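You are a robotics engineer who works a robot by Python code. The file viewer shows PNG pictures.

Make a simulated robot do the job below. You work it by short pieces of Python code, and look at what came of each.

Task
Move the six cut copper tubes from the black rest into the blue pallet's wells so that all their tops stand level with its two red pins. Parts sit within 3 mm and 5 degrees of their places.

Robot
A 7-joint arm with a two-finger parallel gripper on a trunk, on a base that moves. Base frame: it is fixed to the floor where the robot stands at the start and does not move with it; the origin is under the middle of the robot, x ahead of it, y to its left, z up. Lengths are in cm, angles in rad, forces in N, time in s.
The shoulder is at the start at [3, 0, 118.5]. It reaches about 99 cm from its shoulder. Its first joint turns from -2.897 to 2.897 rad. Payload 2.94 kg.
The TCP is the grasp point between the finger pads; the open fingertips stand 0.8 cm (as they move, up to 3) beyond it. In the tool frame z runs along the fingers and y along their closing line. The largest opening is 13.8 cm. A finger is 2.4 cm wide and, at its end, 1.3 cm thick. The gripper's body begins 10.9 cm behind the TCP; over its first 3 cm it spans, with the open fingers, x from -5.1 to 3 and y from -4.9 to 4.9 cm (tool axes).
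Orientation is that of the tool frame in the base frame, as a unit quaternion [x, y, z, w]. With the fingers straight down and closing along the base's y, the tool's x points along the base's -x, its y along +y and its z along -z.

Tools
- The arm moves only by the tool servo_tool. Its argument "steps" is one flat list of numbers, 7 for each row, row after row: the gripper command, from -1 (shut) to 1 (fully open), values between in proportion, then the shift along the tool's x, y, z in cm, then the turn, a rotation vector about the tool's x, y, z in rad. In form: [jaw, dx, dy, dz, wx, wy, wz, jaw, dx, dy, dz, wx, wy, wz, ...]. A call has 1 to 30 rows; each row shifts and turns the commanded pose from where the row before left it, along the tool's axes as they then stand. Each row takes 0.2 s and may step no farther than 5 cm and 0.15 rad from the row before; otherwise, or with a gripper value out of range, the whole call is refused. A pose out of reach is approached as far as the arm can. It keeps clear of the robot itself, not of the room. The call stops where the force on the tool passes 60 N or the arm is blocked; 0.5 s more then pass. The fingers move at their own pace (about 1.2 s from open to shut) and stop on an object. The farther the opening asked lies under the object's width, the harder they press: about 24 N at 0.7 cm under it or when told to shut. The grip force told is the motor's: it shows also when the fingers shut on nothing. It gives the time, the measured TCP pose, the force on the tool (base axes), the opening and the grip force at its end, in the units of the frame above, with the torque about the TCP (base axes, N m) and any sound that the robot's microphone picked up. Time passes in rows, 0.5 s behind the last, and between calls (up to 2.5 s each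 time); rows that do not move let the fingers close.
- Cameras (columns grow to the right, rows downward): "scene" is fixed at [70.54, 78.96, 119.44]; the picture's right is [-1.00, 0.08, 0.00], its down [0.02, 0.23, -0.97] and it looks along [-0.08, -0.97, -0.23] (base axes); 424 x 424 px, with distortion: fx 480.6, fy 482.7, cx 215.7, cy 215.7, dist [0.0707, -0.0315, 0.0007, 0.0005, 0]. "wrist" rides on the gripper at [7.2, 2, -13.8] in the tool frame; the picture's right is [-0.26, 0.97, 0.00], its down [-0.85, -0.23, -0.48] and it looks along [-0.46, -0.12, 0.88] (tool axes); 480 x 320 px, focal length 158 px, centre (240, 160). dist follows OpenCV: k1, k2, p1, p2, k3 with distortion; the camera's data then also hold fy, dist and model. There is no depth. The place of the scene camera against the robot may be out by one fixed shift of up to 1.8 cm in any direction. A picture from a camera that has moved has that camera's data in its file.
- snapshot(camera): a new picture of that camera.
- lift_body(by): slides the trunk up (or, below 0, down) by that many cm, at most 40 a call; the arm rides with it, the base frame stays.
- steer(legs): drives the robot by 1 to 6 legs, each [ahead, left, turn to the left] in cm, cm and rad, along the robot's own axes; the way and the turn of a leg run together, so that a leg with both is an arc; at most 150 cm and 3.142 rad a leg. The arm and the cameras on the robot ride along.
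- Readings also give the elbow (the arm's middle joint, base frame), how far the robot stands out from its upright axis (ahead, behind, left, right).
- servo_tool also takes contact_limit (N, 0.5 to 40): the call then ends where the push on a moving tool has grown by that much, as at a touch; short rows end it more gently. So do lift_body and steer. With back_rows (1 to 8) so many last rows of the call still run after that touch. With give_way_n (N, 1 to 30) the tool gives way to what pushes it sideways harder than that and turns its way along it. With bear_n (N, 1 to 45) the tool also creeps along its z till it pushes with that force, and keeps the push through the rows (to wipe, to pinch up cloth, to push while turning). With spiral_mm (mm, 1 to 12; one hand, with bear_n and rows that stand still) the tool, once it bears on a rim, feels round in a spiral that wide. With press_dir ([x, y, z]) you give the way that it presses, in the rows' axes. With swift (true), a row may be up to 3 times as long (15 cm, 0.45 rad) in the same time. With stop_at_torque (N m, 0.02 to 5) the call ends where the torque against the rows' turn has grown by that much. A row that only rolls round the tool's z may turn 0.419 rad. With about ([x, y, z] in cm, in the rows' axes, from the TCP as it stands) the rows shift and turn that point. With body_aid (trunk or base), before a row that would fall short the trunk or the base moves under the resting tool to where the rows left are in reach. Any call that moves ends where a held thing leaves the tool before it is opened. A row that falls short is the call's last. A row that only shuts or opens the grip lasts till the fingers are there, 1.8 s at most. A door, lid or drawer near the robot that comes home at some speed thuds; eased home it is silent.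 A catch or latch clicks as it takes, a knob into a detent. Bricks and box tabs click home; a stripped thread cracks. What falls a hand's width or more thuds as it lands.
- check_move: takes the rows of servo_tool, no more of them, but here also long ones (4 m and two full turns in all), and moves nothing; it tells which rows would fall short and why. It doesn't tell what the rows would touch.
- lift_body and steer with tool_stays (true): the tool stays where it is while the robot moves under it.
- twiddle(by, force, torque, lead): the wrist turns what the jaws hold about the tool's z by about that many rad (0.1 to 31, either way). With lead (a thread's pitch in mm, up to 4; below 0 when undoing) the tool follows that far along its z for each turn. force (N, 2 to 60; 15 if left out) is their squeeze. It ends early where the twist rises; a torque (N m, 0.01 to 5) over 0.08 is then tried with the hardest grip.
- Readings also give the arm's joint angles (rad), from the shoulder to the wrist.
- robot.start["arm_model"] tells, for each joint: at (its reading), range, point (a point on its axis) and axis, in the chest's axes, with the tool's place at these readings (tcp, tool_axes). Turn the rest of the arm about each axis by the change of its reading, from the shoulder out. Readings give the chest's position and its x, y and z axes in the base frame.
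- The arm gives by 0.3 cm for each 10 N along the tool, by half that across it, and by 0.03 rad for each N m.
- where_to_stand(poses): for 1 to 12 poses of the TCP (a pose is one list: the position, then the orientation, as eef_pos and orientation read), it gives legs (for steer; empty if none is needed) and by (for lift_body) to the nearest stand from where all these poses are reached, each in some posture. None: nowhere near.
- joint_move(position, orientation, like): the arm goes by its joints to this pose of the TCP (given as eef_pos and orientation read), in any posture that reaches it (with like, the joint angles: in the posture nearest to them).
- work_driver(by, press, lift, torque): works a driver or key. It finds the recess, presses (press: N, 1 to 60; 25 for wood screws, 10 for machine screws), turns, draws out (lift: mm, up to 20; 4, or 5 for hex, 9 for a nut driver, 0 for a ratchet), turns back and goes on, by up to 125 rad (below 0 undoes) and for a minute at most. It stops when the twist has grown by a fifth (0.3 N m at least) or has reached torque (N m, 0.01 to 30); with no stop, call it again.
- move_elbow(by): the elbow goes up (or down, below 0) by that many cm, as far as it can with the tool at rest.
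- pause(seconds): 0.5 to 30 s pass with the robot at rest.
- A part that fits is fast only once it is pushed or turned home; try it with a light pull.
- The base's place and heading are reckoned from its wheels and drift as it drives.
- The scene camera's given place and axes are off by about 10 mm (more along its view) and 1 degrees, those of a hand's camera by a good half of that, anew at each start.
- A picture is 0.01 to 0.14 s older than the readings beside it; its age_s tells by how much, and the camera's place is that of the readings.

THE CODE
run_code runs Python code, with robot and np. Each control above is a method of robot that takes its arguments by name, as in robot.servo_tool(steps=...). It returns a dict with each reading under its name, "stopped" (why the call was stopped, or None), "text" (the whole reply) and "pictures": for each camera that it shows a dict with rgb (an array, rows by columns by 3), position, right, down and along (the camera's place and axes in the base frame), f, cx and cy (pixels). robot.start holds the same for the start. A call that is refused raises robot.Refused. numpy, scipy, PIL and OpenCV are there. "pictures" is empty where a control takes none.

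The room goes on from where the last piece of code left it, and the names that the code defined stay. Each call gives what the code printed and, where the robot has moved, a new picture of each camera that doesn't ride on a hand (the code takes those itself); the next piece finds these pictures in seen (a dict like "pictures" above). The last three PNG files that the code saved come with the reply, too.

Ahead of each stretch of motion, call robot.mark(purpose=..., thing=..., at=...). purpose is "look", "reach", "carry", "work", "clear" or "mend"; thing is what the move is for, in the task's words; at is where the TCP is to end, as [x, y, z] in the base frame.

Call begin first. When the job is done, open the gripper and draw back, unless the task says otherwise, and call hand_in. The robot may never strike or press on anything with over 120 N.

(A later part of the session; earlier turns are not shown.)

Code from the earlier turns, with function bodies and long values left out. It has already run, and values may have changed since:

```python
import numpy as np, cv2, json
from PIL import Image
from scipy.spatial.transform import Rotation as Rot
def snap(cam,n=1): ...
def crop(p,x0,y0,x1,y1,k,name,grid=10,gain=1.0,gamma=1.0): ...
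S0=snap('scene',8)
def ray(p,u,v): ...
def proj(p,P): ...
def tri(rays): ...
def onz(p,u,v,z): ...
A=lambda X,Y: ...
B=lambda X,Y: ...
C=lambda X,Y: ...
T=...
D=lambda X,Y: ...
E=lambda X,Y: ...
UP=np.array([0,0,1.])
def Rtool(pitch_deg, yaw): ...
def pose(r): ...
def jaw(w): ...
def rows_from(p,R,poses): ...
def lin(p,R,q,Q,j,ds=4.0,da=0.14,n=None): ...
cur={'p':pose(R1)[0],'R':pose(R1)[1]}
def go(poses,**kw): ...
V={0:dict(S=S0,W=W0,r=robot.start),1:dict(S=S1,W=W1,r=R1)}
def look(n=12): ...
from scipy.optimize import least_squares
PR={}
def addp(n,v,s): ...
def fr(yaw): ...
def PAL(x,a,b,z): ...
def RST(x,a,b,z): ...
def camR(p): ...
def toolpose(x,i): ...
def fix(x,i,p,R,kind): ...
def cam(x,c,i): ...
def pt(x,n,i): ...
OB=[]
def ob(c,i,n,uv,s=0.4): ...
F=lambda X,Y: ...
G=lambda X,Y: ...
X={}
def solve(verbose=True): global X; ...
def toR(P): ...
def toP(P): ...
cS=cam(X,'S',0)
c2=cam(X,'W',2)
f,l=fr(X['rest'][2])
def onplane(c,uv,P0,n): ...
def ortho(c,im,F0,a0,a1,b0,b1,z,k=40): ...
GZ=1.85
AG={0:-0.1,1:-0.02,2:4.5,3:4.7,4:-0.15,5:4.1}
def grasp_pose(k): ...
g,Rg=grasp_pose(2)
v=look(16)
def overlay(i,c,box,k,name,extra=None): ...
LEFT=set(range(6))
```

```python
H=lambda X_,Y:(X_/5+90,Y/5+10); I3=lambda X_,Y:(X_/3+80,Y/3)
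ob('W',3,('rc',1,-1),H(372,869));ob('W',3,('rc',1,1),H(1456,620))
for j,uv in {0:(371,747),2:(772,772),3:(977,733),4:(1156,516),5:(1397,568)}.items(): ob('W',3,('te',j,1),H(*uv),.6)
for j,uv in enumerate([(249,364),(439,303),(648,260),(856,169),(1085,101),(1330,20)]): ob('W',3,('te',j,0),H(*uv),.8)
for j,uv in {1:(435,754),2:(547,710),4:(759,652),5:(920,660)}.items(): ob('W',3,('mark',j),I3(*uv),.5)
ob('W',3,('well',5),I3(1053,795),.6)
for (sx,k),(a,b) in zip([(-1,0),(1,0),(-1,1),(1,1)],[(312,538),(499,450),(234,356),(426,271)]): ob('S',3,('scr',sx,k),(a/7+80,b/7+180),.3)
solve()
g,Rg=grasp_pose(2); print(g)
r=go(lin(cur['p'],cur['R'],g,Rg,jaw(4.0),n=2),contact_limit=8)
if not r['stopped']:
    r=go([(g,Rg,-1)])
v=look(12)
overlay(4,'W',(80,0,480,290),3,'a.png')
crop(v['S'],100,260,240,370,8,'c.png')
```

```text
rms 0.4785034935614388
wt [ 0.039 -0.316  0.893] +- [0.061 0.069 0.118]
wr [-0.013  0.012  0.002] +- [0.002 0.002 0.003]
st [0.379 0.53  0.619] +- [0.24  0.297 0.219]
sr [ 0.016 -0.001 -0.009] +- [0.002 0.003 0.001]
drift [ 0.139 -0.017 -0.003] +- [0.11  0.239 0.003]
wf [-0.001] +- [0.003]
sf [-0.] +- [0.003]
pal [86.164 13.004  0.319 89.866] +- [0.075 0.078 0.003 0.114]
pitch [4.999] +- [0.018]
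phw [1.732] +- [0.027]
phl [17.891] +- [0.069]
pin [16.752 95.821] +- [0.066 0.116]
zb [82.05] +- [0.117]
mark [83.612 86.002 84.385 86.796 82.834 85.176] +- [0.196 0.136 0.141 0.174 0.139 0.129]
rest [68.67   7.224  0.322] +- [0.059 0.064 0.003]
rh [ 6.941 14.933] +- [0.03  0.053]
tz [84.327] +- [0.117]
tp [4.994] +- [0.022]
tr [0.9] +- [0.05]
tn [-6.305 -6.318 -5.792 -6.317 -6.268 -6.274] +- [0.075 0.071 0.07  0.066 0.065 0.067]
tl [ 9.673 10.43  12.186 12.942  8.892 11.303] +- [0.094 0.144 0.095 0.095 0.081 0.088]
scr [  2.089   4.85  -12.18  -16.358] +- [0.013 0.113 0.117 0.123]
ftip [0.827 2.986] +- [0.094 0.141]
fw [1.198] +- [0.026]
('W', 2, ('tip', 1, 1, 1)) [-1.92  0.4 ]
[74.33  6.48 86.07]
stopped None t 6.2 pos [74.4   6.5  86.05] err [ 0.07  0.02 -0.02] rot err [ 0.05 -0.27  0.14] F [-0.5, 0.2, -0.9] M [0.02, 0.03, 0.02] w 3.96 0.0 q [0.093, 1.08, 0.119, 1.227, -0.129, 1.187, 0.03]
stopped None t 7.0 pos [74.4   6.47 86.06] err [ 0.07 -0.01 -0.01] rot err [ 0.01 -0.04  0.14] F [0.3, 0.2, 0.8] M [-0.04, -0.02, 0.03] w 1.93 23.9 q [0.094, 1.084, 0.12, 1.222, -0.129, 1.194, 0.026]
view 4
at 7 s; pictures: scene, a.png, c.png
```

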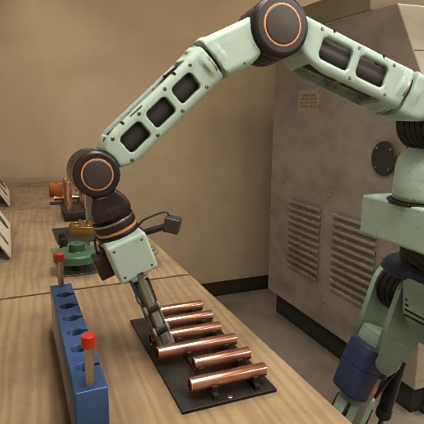

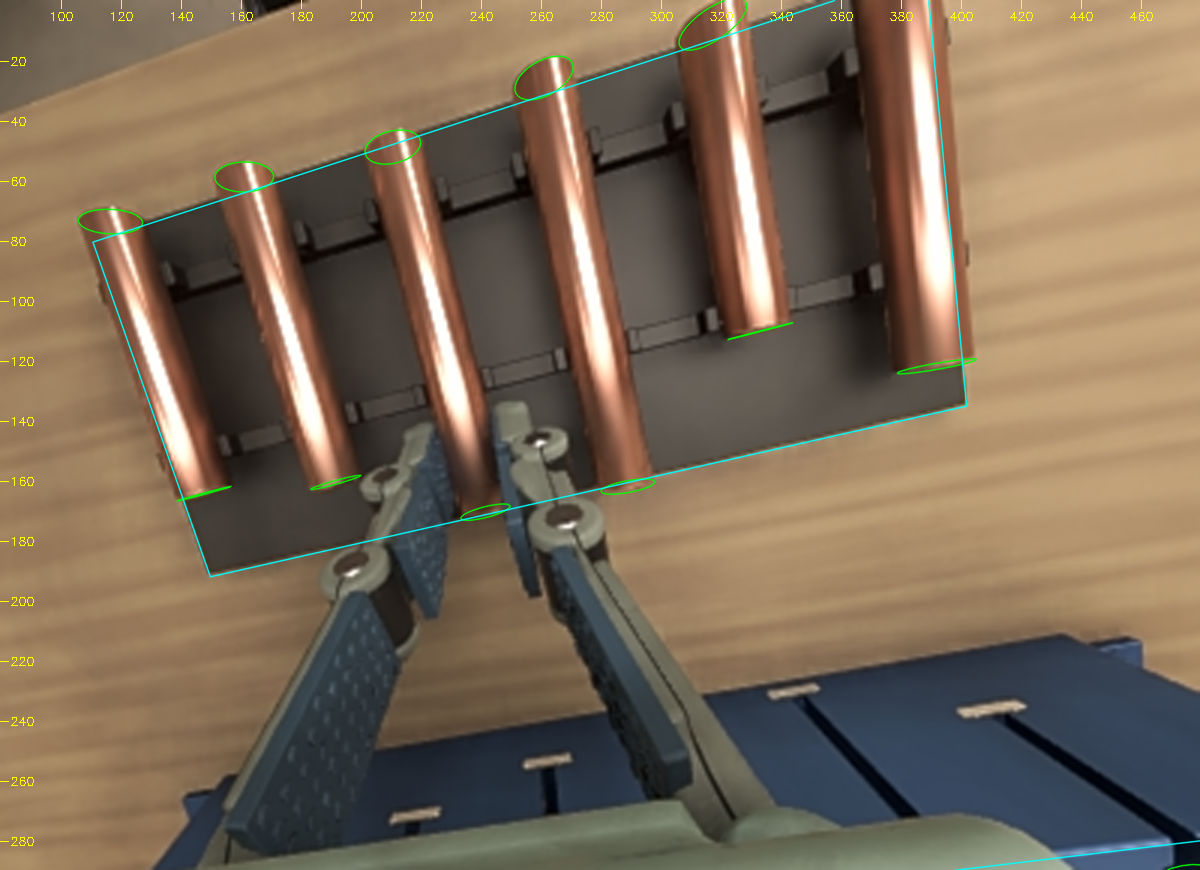

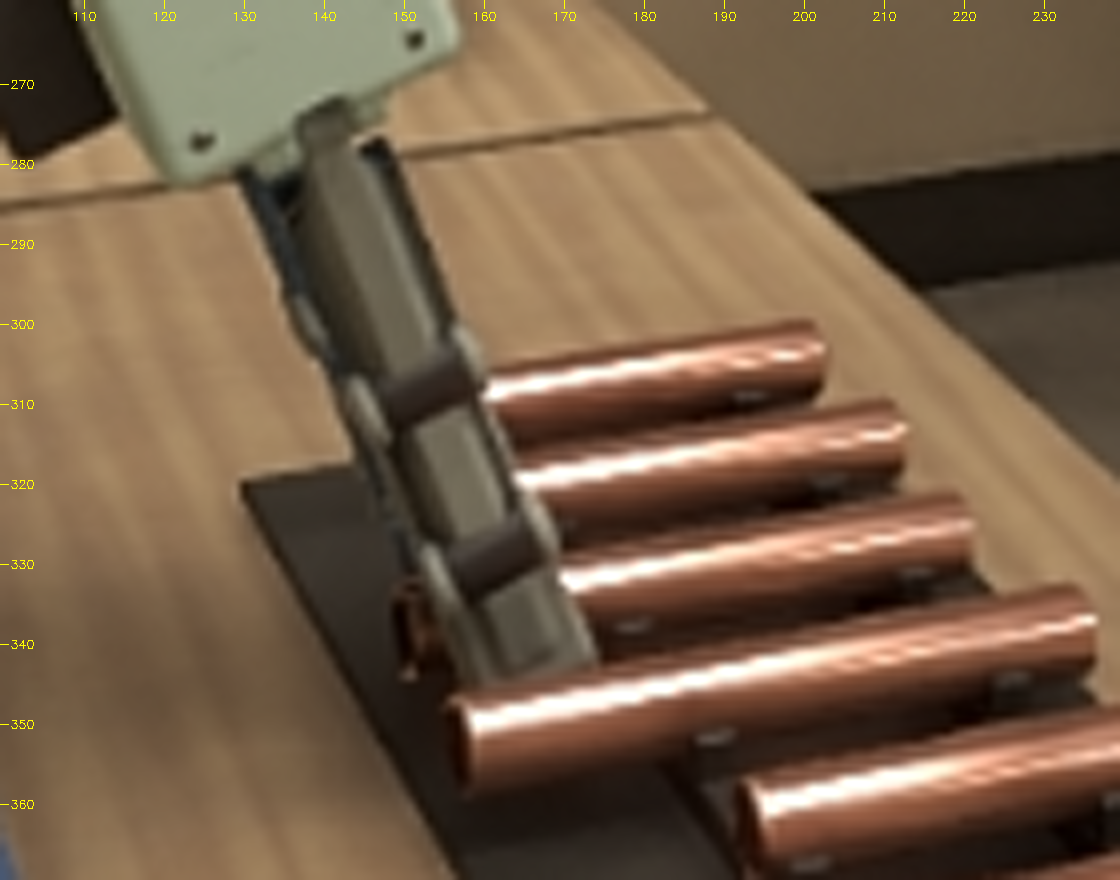

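```python
sm=lambda s:(lambda t:t*t*(3-2*t))(np.clip(s,0,1))
def held_model(k,r):
    p,R=pose(r)
    tip=R.T@(pt(X,('te',k,0),0)-p); top=R.T@(pt(X,('te',k,1),0)-p); tip[1]=0; top[1]=0
    return dict(k=k,tip=tip,top=top)
def place_pose(h,j,dz):
    ax=h['top']-h['tip']; ax/=np.linalg.norm(ax)
    R=Rtool(70,X['pal'][2]); a=R@ax; w=np.cross(a,UP); R=Rot.from_rotvec(w).as_matrix()@R
    return pt(X,('well',j),0)+dz*UP-R@h['tip'],R
def ramp(n,lead,tail):
    w=np.ones(n); w[:lead]=0; w[lead]=0.5
    if tail: w[n-tail:]=0
    w[n-tail-1]=0.5
    return np.cumsum(w)/w.sum()
def carry_path(p,R,q,Q,n=14):
    G0=p+GZ*R[:,2];G1=q+GZ*Q[:,2]; f,l=fr(X['pal'][2]); d=G1-G0; w=Rot.from_matrix(R.T@Q).as_rotvec(); th=ramp(n,1,1); out=[]
    for i in range(n):
        s=(i+1)/n; Ri=R@Rot.from_rotvec(w*th[i]).as_matrix()
        zz=d[2]*np.sin(min(1,s/0.86)*np.pi/2)+1.2*np.sin(np.pi*s)**2
        Gi=G0+f*(d@f)*sm((s-0.07)/0.93)+l*(d@l)*sm((s-0.1)/0.65)+UP*zz
        out.append((Gi-GZ*Ri[:,2],Ri,-1))
    return out
def boxpts(x0,x1,y0,y1,z0,z1,st=0.6):
    g=[np.linspace(a,b,max(2,int((b-a)/st)+1)) for a,b in((x0,x1),(y0,y1),(z0,z1))]
    return np.stack(np.meshgrid(*g),-1).reshape(-1,3)
PLACED=set()
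def clearance(p,R,poses,h=None,w=1.9,skipwell=None,skiptube=None):
    parts={'body':np.vstack([boxpts(-3.1,3.1,-4.9,4.9,-18,-10.9),boxpts(-5.3,-3,-4.9,4.9,-16,-10.9),boxpts(-4,4,-4,4,-31,-18,1.2)]),'cam':boxpts(5.5,10,0,4,-17.5,-12.5),
      'fing':np.vstack([boxpts(-1.2,1.2,w/2,w/2+1.3,-1,3,.4),boxpts(-1.2,1.2,-w/2-1.3,-w/2,-1,3,.4),boxpts(-1.6,1.6,w/2,w/2+2.2,-11,0),boxpts(-1.6,1.6,-w/2-2.2,-w/2,-11,0)])}
    if h: parts['tube']=np.linspace(h['tip'],h['top'],25)
    def dist(P):
        f,l=fr(X['pal'][2]); d=P-PAL(X,0,0,0); a,b,z=d@f,d@l,d[:,2]; n=lambda *c:np.sqrt(sum(np.maximum(x,0)**2 for x in c))
        ds=[n(abs(a)-1.75,abs(b)-17.9,z-X['pal'][3]),z-X['zb'][0]-.3]
        for bb in [-16.75,16.75]+[(j-2.5)*5 for j in PLACED if j!=skipwell]: ds.append(n(np.hypot(a,b-bb)-.9,z-X['pin'][1]))
        f,l=fr(X['rest'][2]); d=P-RST(X,0,0,0); a,b=d@f,d@l
        for k in LEFT:
            if (h and k==h['k']) or k==skiptube: continue
            ds.append(n(np.hypot(b-(k-2.5)*5,z-X['tz'][0])-.9,abs(a-X['tn'][k]-X['tl'][k]/2)-X['tl'][k]/2))
        return np.min(ds)
    out={k:[] for k in parts}
    for q,Q,_ in poses:
        sub=lin(p,R,q,Q,0,n=3)
        for k,P in parts.items(): out[k].append(min(dist(a+P@b.T) for a,b,_ in sub)-(0.9 if k=='tube' else 0))
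        p,R=q,Q
    for k in out: print(k,np.round(out[k],1))
h=held_model(2,r); print(h)
q,Q=place_pose(h,0,1.2); print(q)
path=carry_path(cur['p'],cur['R'],q,Q)
clearance(cur['p'],cur['R'],path,h)
rows=np.array(rows_from(cur['p'],cur['R'],path)).reshape(-1,7); print(np.linalg.norm(rows[:,1:4],axis=1),np.linalg.norm(rows[:,4:],axis=1).max())
print(np.array([toP(a+b@h['tip']) for a,b,_ in path]))
print(robot.check_move(steps=rows.ravel().tolist())['text'])
```

```text
{'k': 2, 'tip': array([9.74, 0.  , 5.38]), 'top': array([-1.72,  0.  ,  1.22])}
[ 88.44   0.59 102.06]
body [ 6.1  8.5 10.9 12.7 14.5 16.3 17.9 19.  19.1 18.2 16.8 15.3 14.3 14. ]
cam [15.3 17.6 19.8 21.7 23.  23.1 22.6 21.5 20.  18.  15.7 13.1 11.8 11.7]
fing [1.2 2.3 4.1 6.  8.  9.  7.7 6.5 5.8 4.9 4.6 4.4 4.3 4.3]
tube [1.8 3.9 4.5 4.5 4.6 4.9 5.3 6.  6.5 4.5 2.  0.6 0.4 0.3]
[2.28 2.4  2.54 2.67 2.74 2.7  2.54 2.26 1.88 1.45 1.11 0.92 0.67 0.24] 0.14286982321164154
[[-24.27  -2.52  86.62]
 [-24.01  -2.65  88.24]
 [-23.14  -3.34  89.13]
 [-21.73  -4.5   89.97]
 [-19.85  -5.97  90.73]
 [-17.6   -7.59  91.33]
 [-15.07  -9.21  91.74]
 [-12.35 -10.66  91.96]
 [ -9.55 -11.78  91.98]
 [ -6.76 -12.42  91.85]
 [ -4.08 -12.5   91.61]
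 [ -1.62 -12.5   91.32]
 [ -0.23 -12.5   91.13]
 [  0.   -12.5   91.07]]
every row is in reach
at 7 s; pictures: scene
```

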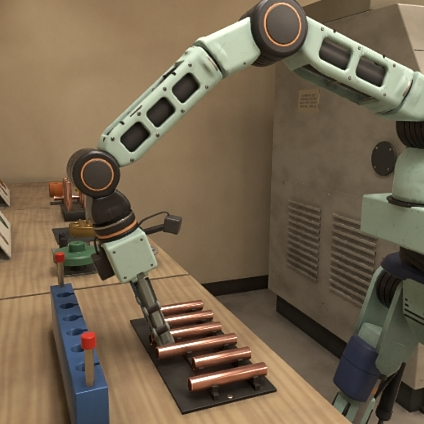

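```python
q,Q=place_pose(h,0,1.8)
depth=lambda j: X['pal'][3]-X['mark'][j]
robot.mark(purpose='carry',thing='copper tube to the first well from the right',at=place_pose(h,0,-depth(0))[0].tolist())
r=go(carry_path(cur['p'],cur['R'],q,Q))
LEFT.discard(2)
v=look(12)
def tube_rings(h,r):
    p,R=pose(r); ax=h['top']-h['tip']; ax/=np.linalg.norm(ax); u=np.cross(ax,[0,1,0]); u/=np.linalg.norm(u); w=np.cross(ax,u); th=np.linspace(0,2*np.pi,32)
    return [np.array([p+R@(h[e]+.9*(np.cos(t)*u+np.sin(t)*w)) for t in th]) for e in('tip','top')]
i=max(V)
overlay(i,'W',(80,0,480,290),3,'a.png',tube_rings(h,r))
overlay(i,'S',(20,130,220,340),5,'c.png',tube_rings(h,r))
```

```text
stopped None t 10.2 pos [ 88.61   0.71 102.63] err [ 0.17  0.12 -0.03] rot err [-0.04  0.41 -0.26] F [0.3, -0.3, -1.1] M [-0.05, 0.03, -0.01] w 1.93 23.9 q [0.81, 0.803, 0.597, 2.11, -0.26, -0.778, -0.34]
view 5
at 10 s; pictures: scene, a.png, c.png
```

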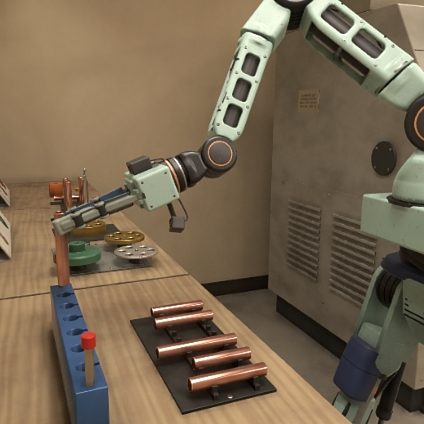

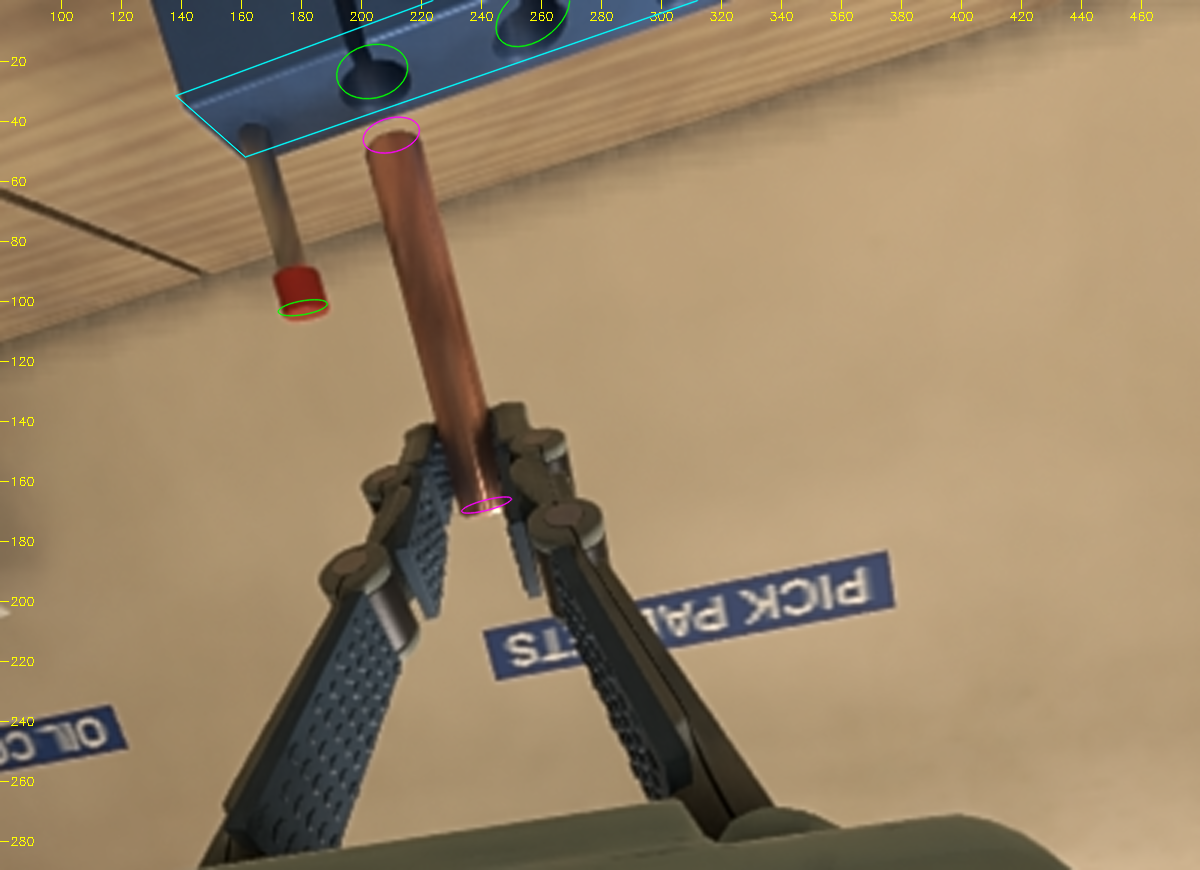

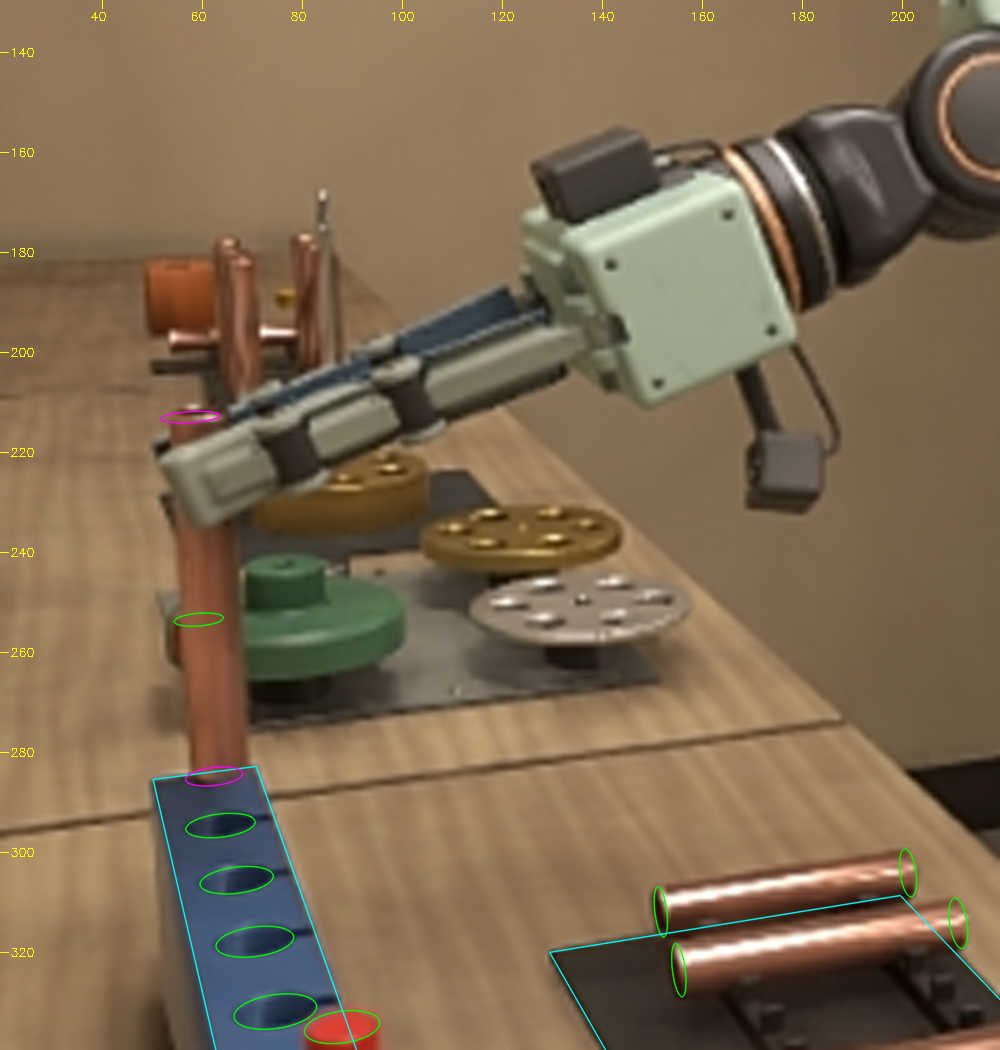

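```python
R0c=None
for i in V:
    p,R=pose(V[i]['r']); W=V[i]['W']; rel=R.T@camR(W)
    if R0c is None: R0c=rel
    print(i,R.T@(W['position']-p),np.degrees(Rot.from_matrix(rel@R0c.T).as_rotvec()))
for n in range(3):
    w=robot.snapshot(camera='wrist')['pictures']['wrist']; print(w['position'],list(w['along']))
crop(V[5]['W'],125,0,305,120,8,'a.png')
crop(V[5]['S'],40,260,100,320,14,'b.png')
```

```text
0 [  7.29   2.07 -13.95] [0. 0. 0.]
1 [  7.13   1.87 -13.89] [-0.12  0.05 -0.15]
2 [  7.15   1.93 -13.88] [-0.09  0.03 -0.01]
3 [  7.33   2.   -14.05] [-0.09 -0.01 -0.07]
4 [  7.4    2.05 -13.91] [-0.03  0.04 -0.11]
5 [  7.15   1.93 -13.87] [-0.01 -0.11 -0.02]
[ 73.28  -2.24 100.75] [np.float64(0.9744), np.float64(0.1853), np.float64(0.1269)]
[ 73.28  -2.24 100.75] [np.float64(0.9744), np.float64(0.1853), np.float64(0.1269)]
[ 73.28  -2.24 100.75] [np.float64(0.9744), np.float64(0.1853), np.float64(0.1269)]
at 10 s; pictures: a.png, b.png
```

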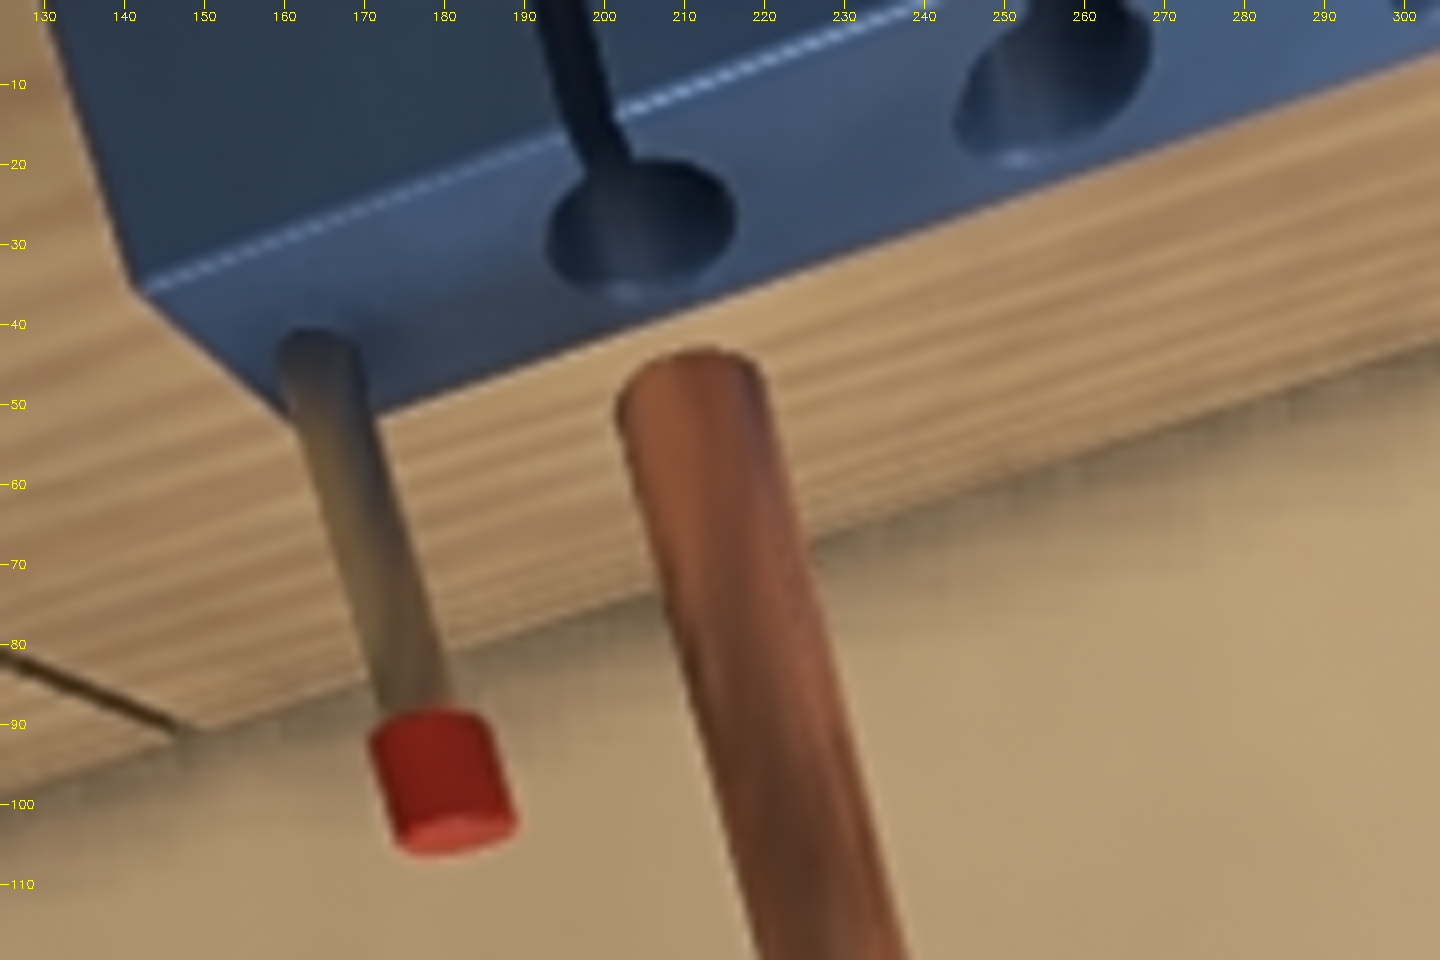

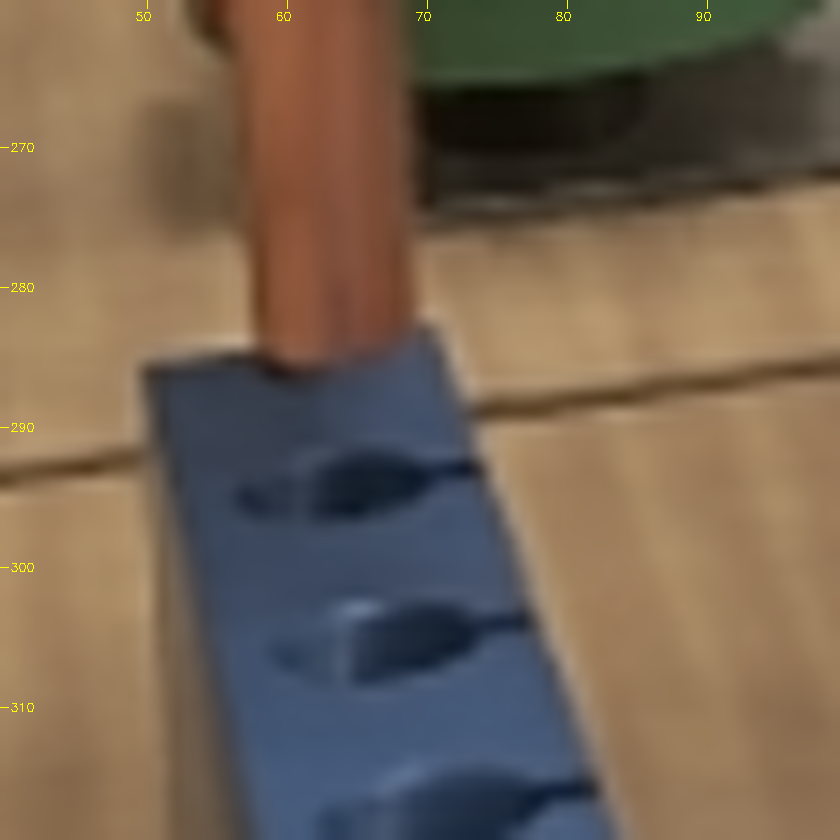

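```python
J=lambda a,b:(a/8+125,b/8)
ob('W',5,('well',0),J(641,231),.5);ob('W',5,('well',1),J(1051,86),.7);ob('W',5,('pin',-1),J(456,835),.4);ob('W',5,('pc',-1,-1,1),J(131,290),.6)
for (sx,k),(a,b) in zip([(-1,0),(1,0),(-1,1),(1,1)],[(611,265),(657,384),(728,215),(772,330)]): ob('S',5,('scr',sx,k),(a/5+20,b/5+130),.3)
ob('W',4,('rc',1,-1),I3(211,576),.6);ob('W',4,('rc',1,1),I3(967,406),.6)
for j,uv in {1:(415,815),2:(547,762),4:(794,691),5:(991,709)}.items(): ob('W',4,('mark',j),I3(*uv),.6)
for sx,(a,b) in zip((-1,1),[(202,141),(415,39)]): ob('S',4,('scr',sx,0),(a/8+100,b/8+260),.3)
for i in range(6):
    for kd in 'rw': addp('n%s%d'%(kd,i),[0]*6,[.08]*3+[.0012]*3)
solve()
for i in range(6): print(i,X['nr%d'%i][:3],X['nw%d'%i][:3])
overlay(5,'W',(125,0,305,180),6,'a.png',tube_rings(h,r))
```

```text
rms 0.48654847654433053
wt [ 0.04  -0.211  0.687] +- [0.07  0.065 0.079]
wr [-0.013  0.012  0.002] +- [0.002 0.002 0.002]
st [0.475 0.686 0.809] +- [0.215 0.282 0.177]
sr [ 0.016 -0.001 -0.009] +- [0.002 0.003 0.001]
drift [ 0.141 -0.055 -0.003] +- [0.122 0.235 0.003]
wf [-0.001] +- [0.002]
sf [-0.] +- [0.003]
pal [86.282 13.027  0.319 90.013] +- [0.059 0.076 0.003 0.077]
pitch [5.016] +- [0.016]
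phw [1.741] +- [0.025]
phl [17.936] +- [0.063]
pin [16.816 95.963] +- [0.057 0.072]
zb [82.181] +- [0.093]
mark [83.734 86.118 84.519 86.929 82.938 85.309] +- [0.179 0.104 0.109 0.153 0.107 0.095]
rest [68.744  7.242  0.321] +- [0.058 0.075 0.003]
rh [ 6.967 14.975] +- [0.029 0.051]
tz [84.45] +- [0.094]
tp [5.008] +- [0.021]
tr [0.9] +- [0.05]
tn [-6.335 -6.347 -5.819 -6.345 -6.295 -6.3  ] +- [0.074 0.071 0.069 0.066 0.065 0.066]
tl [ 9.704 10.47  12.222 12.98   8.917 11.334] +- [0.093 0.144 0.094 0.095 0.08  0.086]
scr [  2.095   4.846 -12.359 -16.554] +- [0.012 0.112 0.061 0.065]
ftip [0.685 2.846] +- [0.068 0.119]
fw [1.198] +- [0.026]
('W', 2, ('tip', 1, 1, 1)) [-2.11  0.52]
0 [-0.03  0.02  0.06] [ 0.03 -0.02 -0.06]
1 [ 0.08  0.01 -0.01] [0.   0.01 0.  ]
2 [ 0.09  0.   -0.05] [-0.01  0.05  0.03]
3 [-0.01 -0.01  0.02] [-0.02 -0.05 -0.07]
4 [-0.06 -0.    0.  ] [ 0.04 -0.01  0.  ]
5 [-0.03 -0.01  0.08] [-0.08 -0.   -0.03]
at 10 s; pictures: a.png
```

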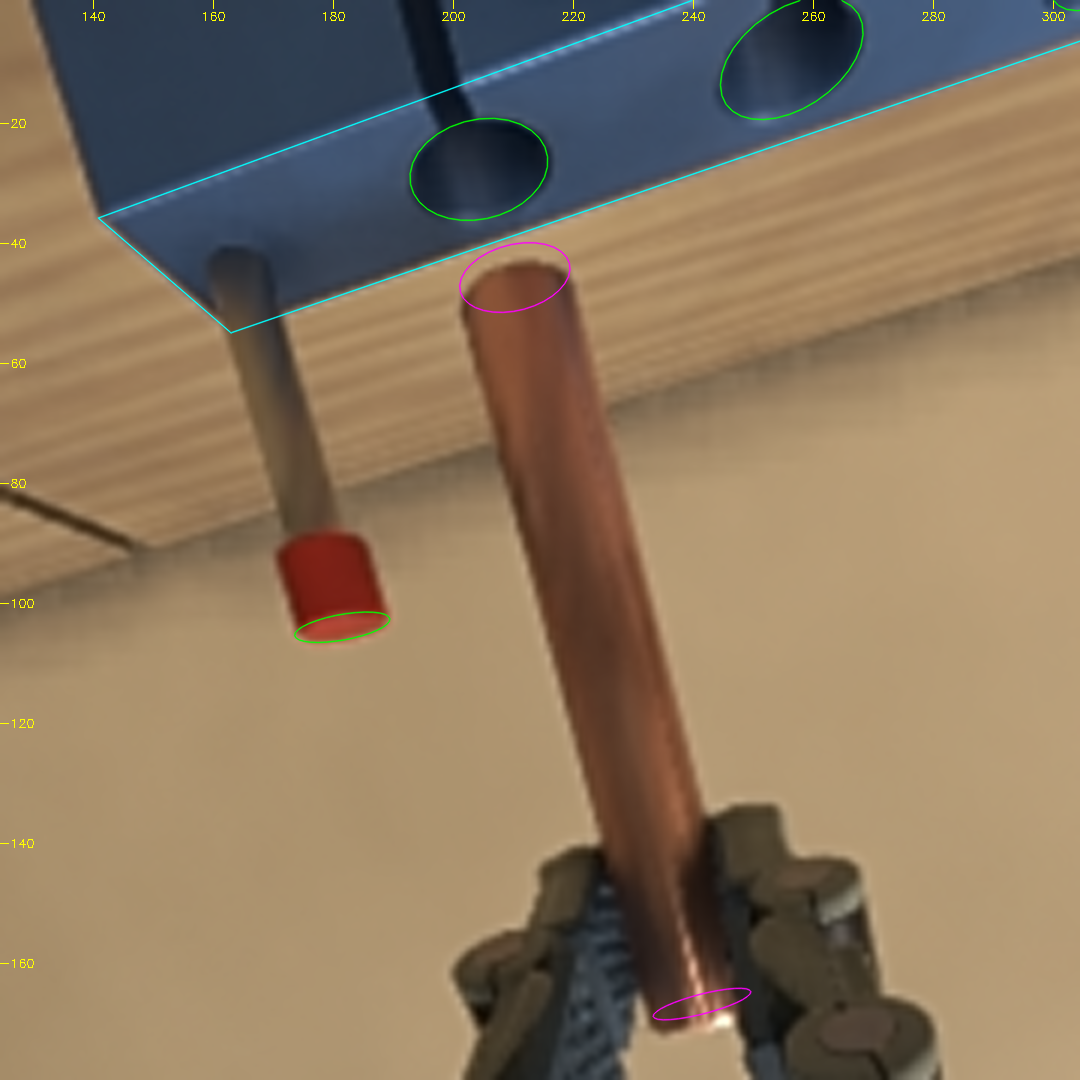

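```python
from scipy.ndimage import map_coordinates, gaussian_filter1d
def sil_plane(i,c,P0,P1,ts,win):
    cc=cam(X,c,i); im=V[i][c]['avg']; mids=[];ws=[]
    ax=(P1-P0)/np.linalg.norm(P1-P0)
    for t in ts:
        P=P0+ax*t; side=np.cross(ax,P-cc['position']); side/=np.linalg.norm(side)
        s=np.arange(-1.7,1.7,0.01); uv=proj(cc,P+s[:,None]*side)-0.5
        px=np.linalg.norm(uv[-1]-uv[0])/3.4
        prof=np.stack([map_coordinates(im[...,k],[uv[:,1],uv[:,0]],order=1) for k in range(3)],1)
        gr=np.linalg.norm(gaussian_filter1d(prof,0.5/px/0.01,axis=0,order=1),axis=1)
        e=[]
        for sg in(-1,1):
            m=abs(s-sg*0.9)<win; e.append(s[m][np.argmax(gr[m])])
        mids.append((t,np.mean(e),e[1]-e[0]))
    return np.array(mids),side
def measure(i,h,j,verbose=True):
    p,R=toolpose(X,i); P0=p+R@h['tip'];P1=p+R@h['top']; ax=(P1-P0)/np.linalg.norm(P1-P0)
    Lg=np.linalg.norm(h['tip']-[0,0,GZ]); ts=np.arange(0.7,Lg-1.9,0.2); res=[]
    for c in 'WS':
        m,side=sil_plane(i,c,P0,P1,ts,0.45); ok=abs(m[:,2]-np.median(m[:,2]))<0.08
        co=least_squares(lambda c_:c_[0]+c_[1]*m[ok,0]-m[ok,1],[0,0],loss='soft_l1',f_scale=0.02).x
        if verbose: print(c,'n',ok.sum(),len(ok),'width %.2f off %.3f slope deg %.2f sd %.3f'%(np.median(m[:,2]),co[0],np.degrees(co[1]),np.std(co[0]+co[1]*m[ok,0]-m[ok,1])))
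        res.append((side,co))
    M=np.array([res[0][0],res[1][0],ax]); d0=np.linalg.solve(M,[res[0][1][0],res[1][1][0],0]); d1=np.linalg.solve(M,[res[0][1][1],res[1][1][1],0])
    tip=P0+d0; a=ax+d1; a/=np.linalg.norm(a); f,l=fr(X['pal'][2])
    print('tip vs well',toP(tip)-toP(pt(X,('well',j),0)),'lean deg',np.degrees([a@f,a@l]))
    return tip,a
tip,a=measure(5,h,0)
```

```text
W n 37 39 width 1.85 off -0.050 slope deg -0.02 sd 0.011
S n 6 39 width 1.91 off -0.070 slope deg -0.19 sd 0.177
tip vs well [-0.09  0.08  1.7 ] lean deg [ 0.22 -0.1 ]
at 10 s; pictures: none, as the robot has not moved
```

```python
f,l=fr(X['pal'][2])
p,R=toolpose(X,5); topz=(p+R@h['top'])[2]+0.22
drop=topz-X['pin'][1]-0.08; print(drop, 1.7+0.28+depth(0))
p1=cur['p']+0.1*f-0.08*l-1.2*UP; p2=p1-(drop-1.2)*UP; Q=cur['R']
r=go([(p1,Q,-1)]+lin(p1,Q,p2,Q,-1,ds=2),contact_limit=6)
v=look(8); i=max(V)
overlay(i,'W',(80,0,480,290),3,'a.png',tube_rings(h,r))
overlay(i,'S',(20,200,170,350),6,'c.png',tube_rings(h,r))
```

```text
8.069932854445026 8.258177786547375
stopped None t 13.8 pos [88.49  0.68 94.84] err [-0.07  0.13  0.25] rot err [-0.16 -0.1   0.03] F [3.1, -0.8, 0.0] M [-0.05, -0.17, -0.07] w 1.93 23.7 q [0.771, 1.023, 0.531, 2.039, -0.328, -0.909, -0.403]
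view 6
at 14 s; pictures: scene, a.png, c.png
```

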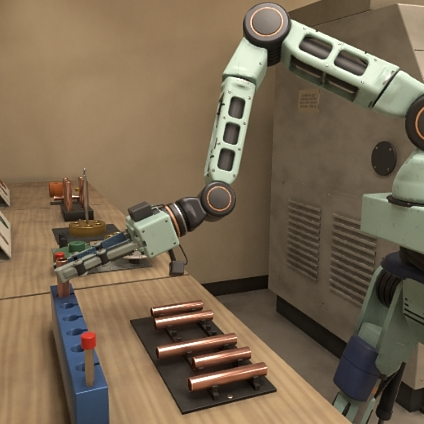

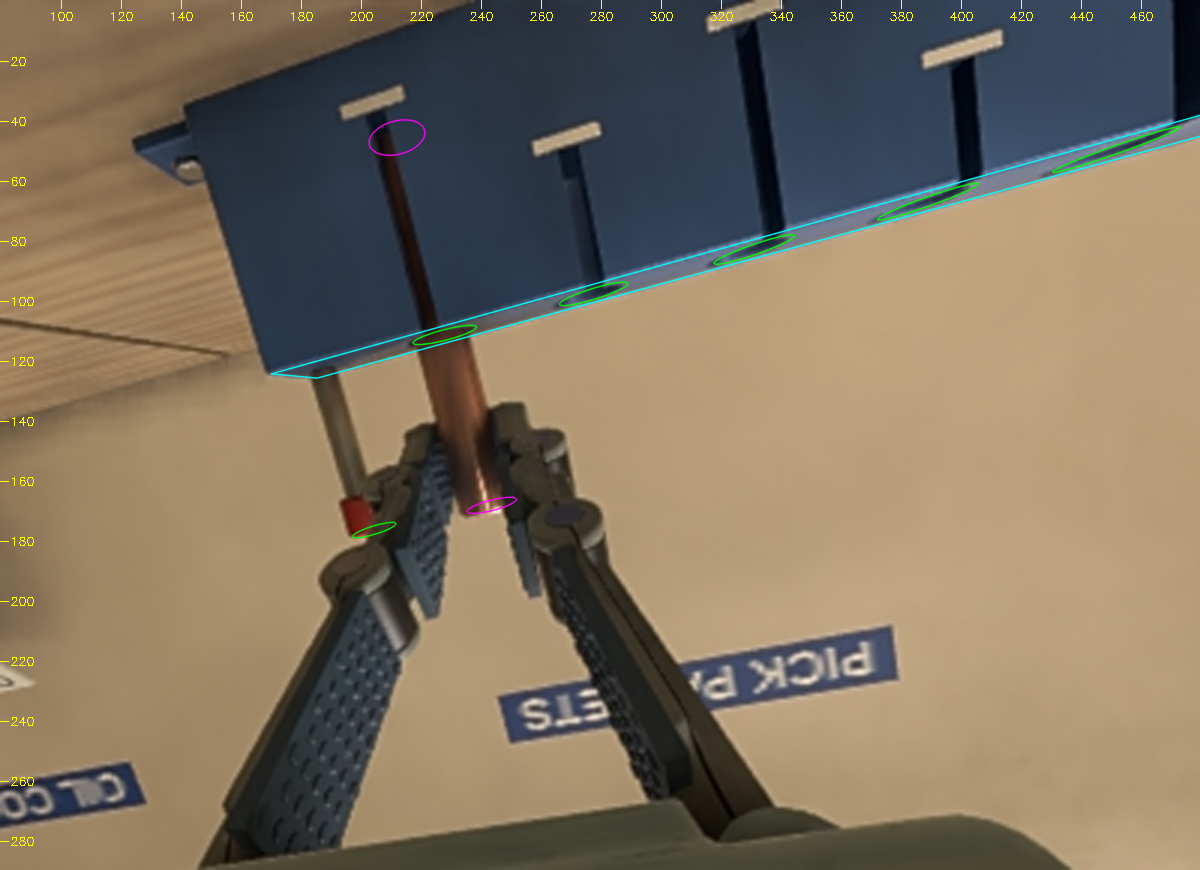

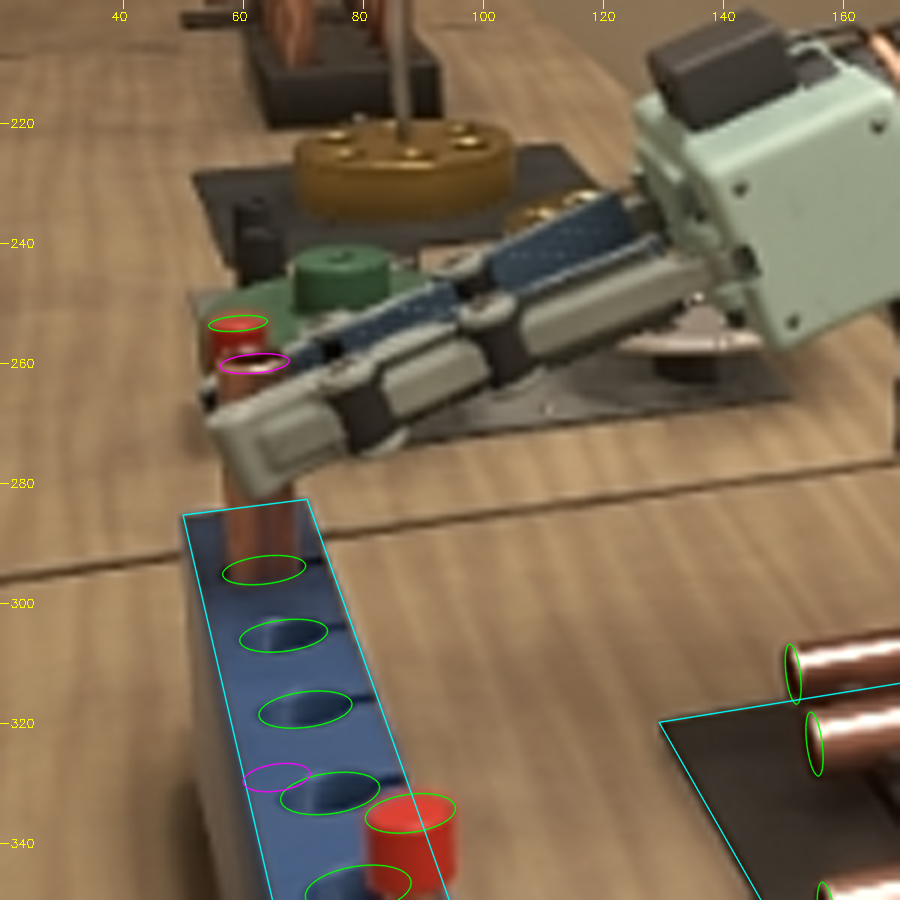

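```python
def return_path(p,R,q,Q,n=15):
    G0=p+GZ*R[:,2];G1=q+GZ*Q[:,2]; f,l=fr(X['pal'][2]); d=G1-G0; w=Rot.from_matrix(R.T@Q).as_rotvec(); th=ramp(n,1,2); out=[]
    for i in range(n):
        s=(i+1)/n; Ri=R@Rot.from_rotvec(w*th[i]).as_matrix()
        aa=np.sin(min(1,s/0.73)*np.pi/2)
        zz=d[2]*sm((s-0.42)/0.63)/sm(0.58/0.63)+1.0*np.sin(np.pi*min(1,s/0.7))
        Gi=G0+f*(d@f)*aa+l*(d@l)*sm((s-0.13)/0.6)+UP*zz
        out.append((Gi-GZ*Ri[:,2],Ri,jaw(3.1) if i<2 else jaw(3.7)))
    return out
PLACED.add(0)
g,Rg=grasp_pose(0)
path=return_path(cur['p'],cur['R'],g+2.6*UP,Rg,n=14)
path+=[(g+1.0*UP,Rg,jaw(3.7)),(g,Rg,jaw(3.7))]
clearance(cur['p'],cur['R'],path,None,w=3.1,skipwell=0,skiptube=0)
print(np.array([toR(a+GZ*b[:,2]) for a,b,_ in path]))
rows=np.array(rows_from(cur['p'],cur['R'],path)).reshape(-1,7); print(np.linalg.norm(rows[:,1:4],axis=1),np.linalg.norm(rows[:,4:],axis=1).max())
print(robot.check_move(steps=rows.ravel().tolist())['text'])
```

```text
body [10.2 10.8 12.4 14.6 16.5 18.2 19.3 17.8 15.6 12.9 10.2  8.7  8.4  8.2
  7.7  7.3]
cam [ 4.3  5.   7.1 10.2 13.4 16.3 18.7 20.3 20.9 20.3 19.6 18.5 17.7 17.1
 15.5 14.5]
fing [0.4 1.7 4.2 6.6 8.3 8.2 7.9 7.1 6.  4.6 3.4 2.5 1.8 1.5 1.3 0.5]
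[[ 15.59 -12.61  94.27]
 [ 12.82 -12.6   94.55]
 [ 10.18 -12.59  94.77]
 [  7.74 -12.58  94.91]
 [  5.55 -12.56  94.95]
 [  3.66 -12.55  94.89]
 [  2.12 -12.54  94.42]
 [  0.97 -12.53  93.48]
 [  0.22 -12.52  92.19]
 [ -0.09 -12.52  90.79]
 [ -0.1  -12.52  89.6 ]
 [ -0.1  -12.52  88.5 ]
 [ -0.1  -12.52  87.61]
 [ -0.1  -12.52  87.05]
 [ -0.1  -12.52  85.45]
 [ -0.1  -12.52  84.45]]
[2.85 2.75 2.54 2.29 1.99 1.65 1.32 1.23 1.33 1.42 1.27 1.15 0.89 0.56
 1.6  1.  ] 0.15715673232684596
every row is in reach
at 14 s; pictures: scene
```

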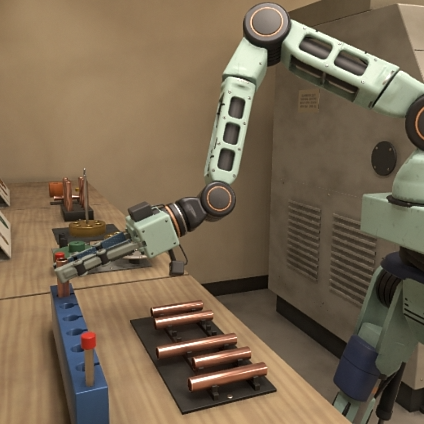

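```python
def return_path(p,R,q,Q,n=14):
    G0=p+GZ*R[:,2];G1=q+GZ*Q[:,2]; f,l=fr(X['pal'][2]); d=G1-G0; w=Rot.from_matrix(R.T@Q).as_rotvec(); th=ramp(n,1,1); out=[]
    for i in range(n):
        s=(i+1)/n; Ri=R@Rot.from_rotvec(w*th[i]).as_matrix()
        aa=np.sin(min(1,s/0.73)*np.pi/2)
        zz=d[2]*sm((s-0.42)/0.7)/sm(0.58/0.7)+1.0*np.sin(np.pi*min(1,s/0.7))
        Gi=G0+f*(d@f)*aa+l*(d@l)*sm((s-0.15)/0.6)+UP*zz
        out.append((Gi-GZ*Ri[:,2],Ri,jaw(3.1) if i<2 else jaw(3.7)))
    return out
NAME={0:'rightmost copper tube',1:'second copper tube from the right',2:'third copper tube from the right',3:'longest copper tube',4:'shortest copper tube',5:'leftmost copper tube'}
def plan_next(k):
    g,Rg=grasp_pose(k)
    return return_path(cur['p'],cur['R'],g+2.6*UP,Rg)+[(g+1.2*UP,Rg,jaw(3.7)),(g,Rg,jaw(3.7))]
def release_and_reach(k):
    path=plan_next(k)
    robot.mark(purpose='clear',thing='copper tube in its well',at=path[1][0].tolist())
    r=go([(cur['p'],cur['R'],jaw(3.1))]+path[:2])
    if r['stopped']: return r
    look(6)
    robot.mark(purpose='reach',thing=NAME[k],at=path[-1][0].tolist())
    r=go(path[2:]); look(6); return r
r=release_and_reach(0); i=max(V)
overlay(i-1,'W',(80,0,480,290),3,'a.png')
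overlay(i,'W',(80,0,480,290),3,'b.png')
overlay(i,'S',(30,230,240,370),6,'c.png')
```

```text
stopped None t 15.1 pos [83.35 -1.28 95.4 ] err [ 0.07 -0.09  0.09] rot err [0.16 0.3  0.25] F [-0.7, 0.3, -0.5] M [0.02, 0.0, 0.05] w 3.15 0.1 q [0.831, 0.909, 0.52, 2.211, -0.325, -0.901, -0.384]
view 7
stopped None t 18.3 pos [73.25 -4.37 86.26] err [0.05 0.1  0.07] rot err [ 0.07  0.08 -0.08] F [0.4, -0.4, 0.0] M [-0.01, 0.02, -0.01] w 3.74 0.0 q [0.257, 1.004, 0.087, 1.388, -0.162, 1.103, -0.115]
view 8
at 18 s; pictures: scene, a.png, b.png, c.png
```

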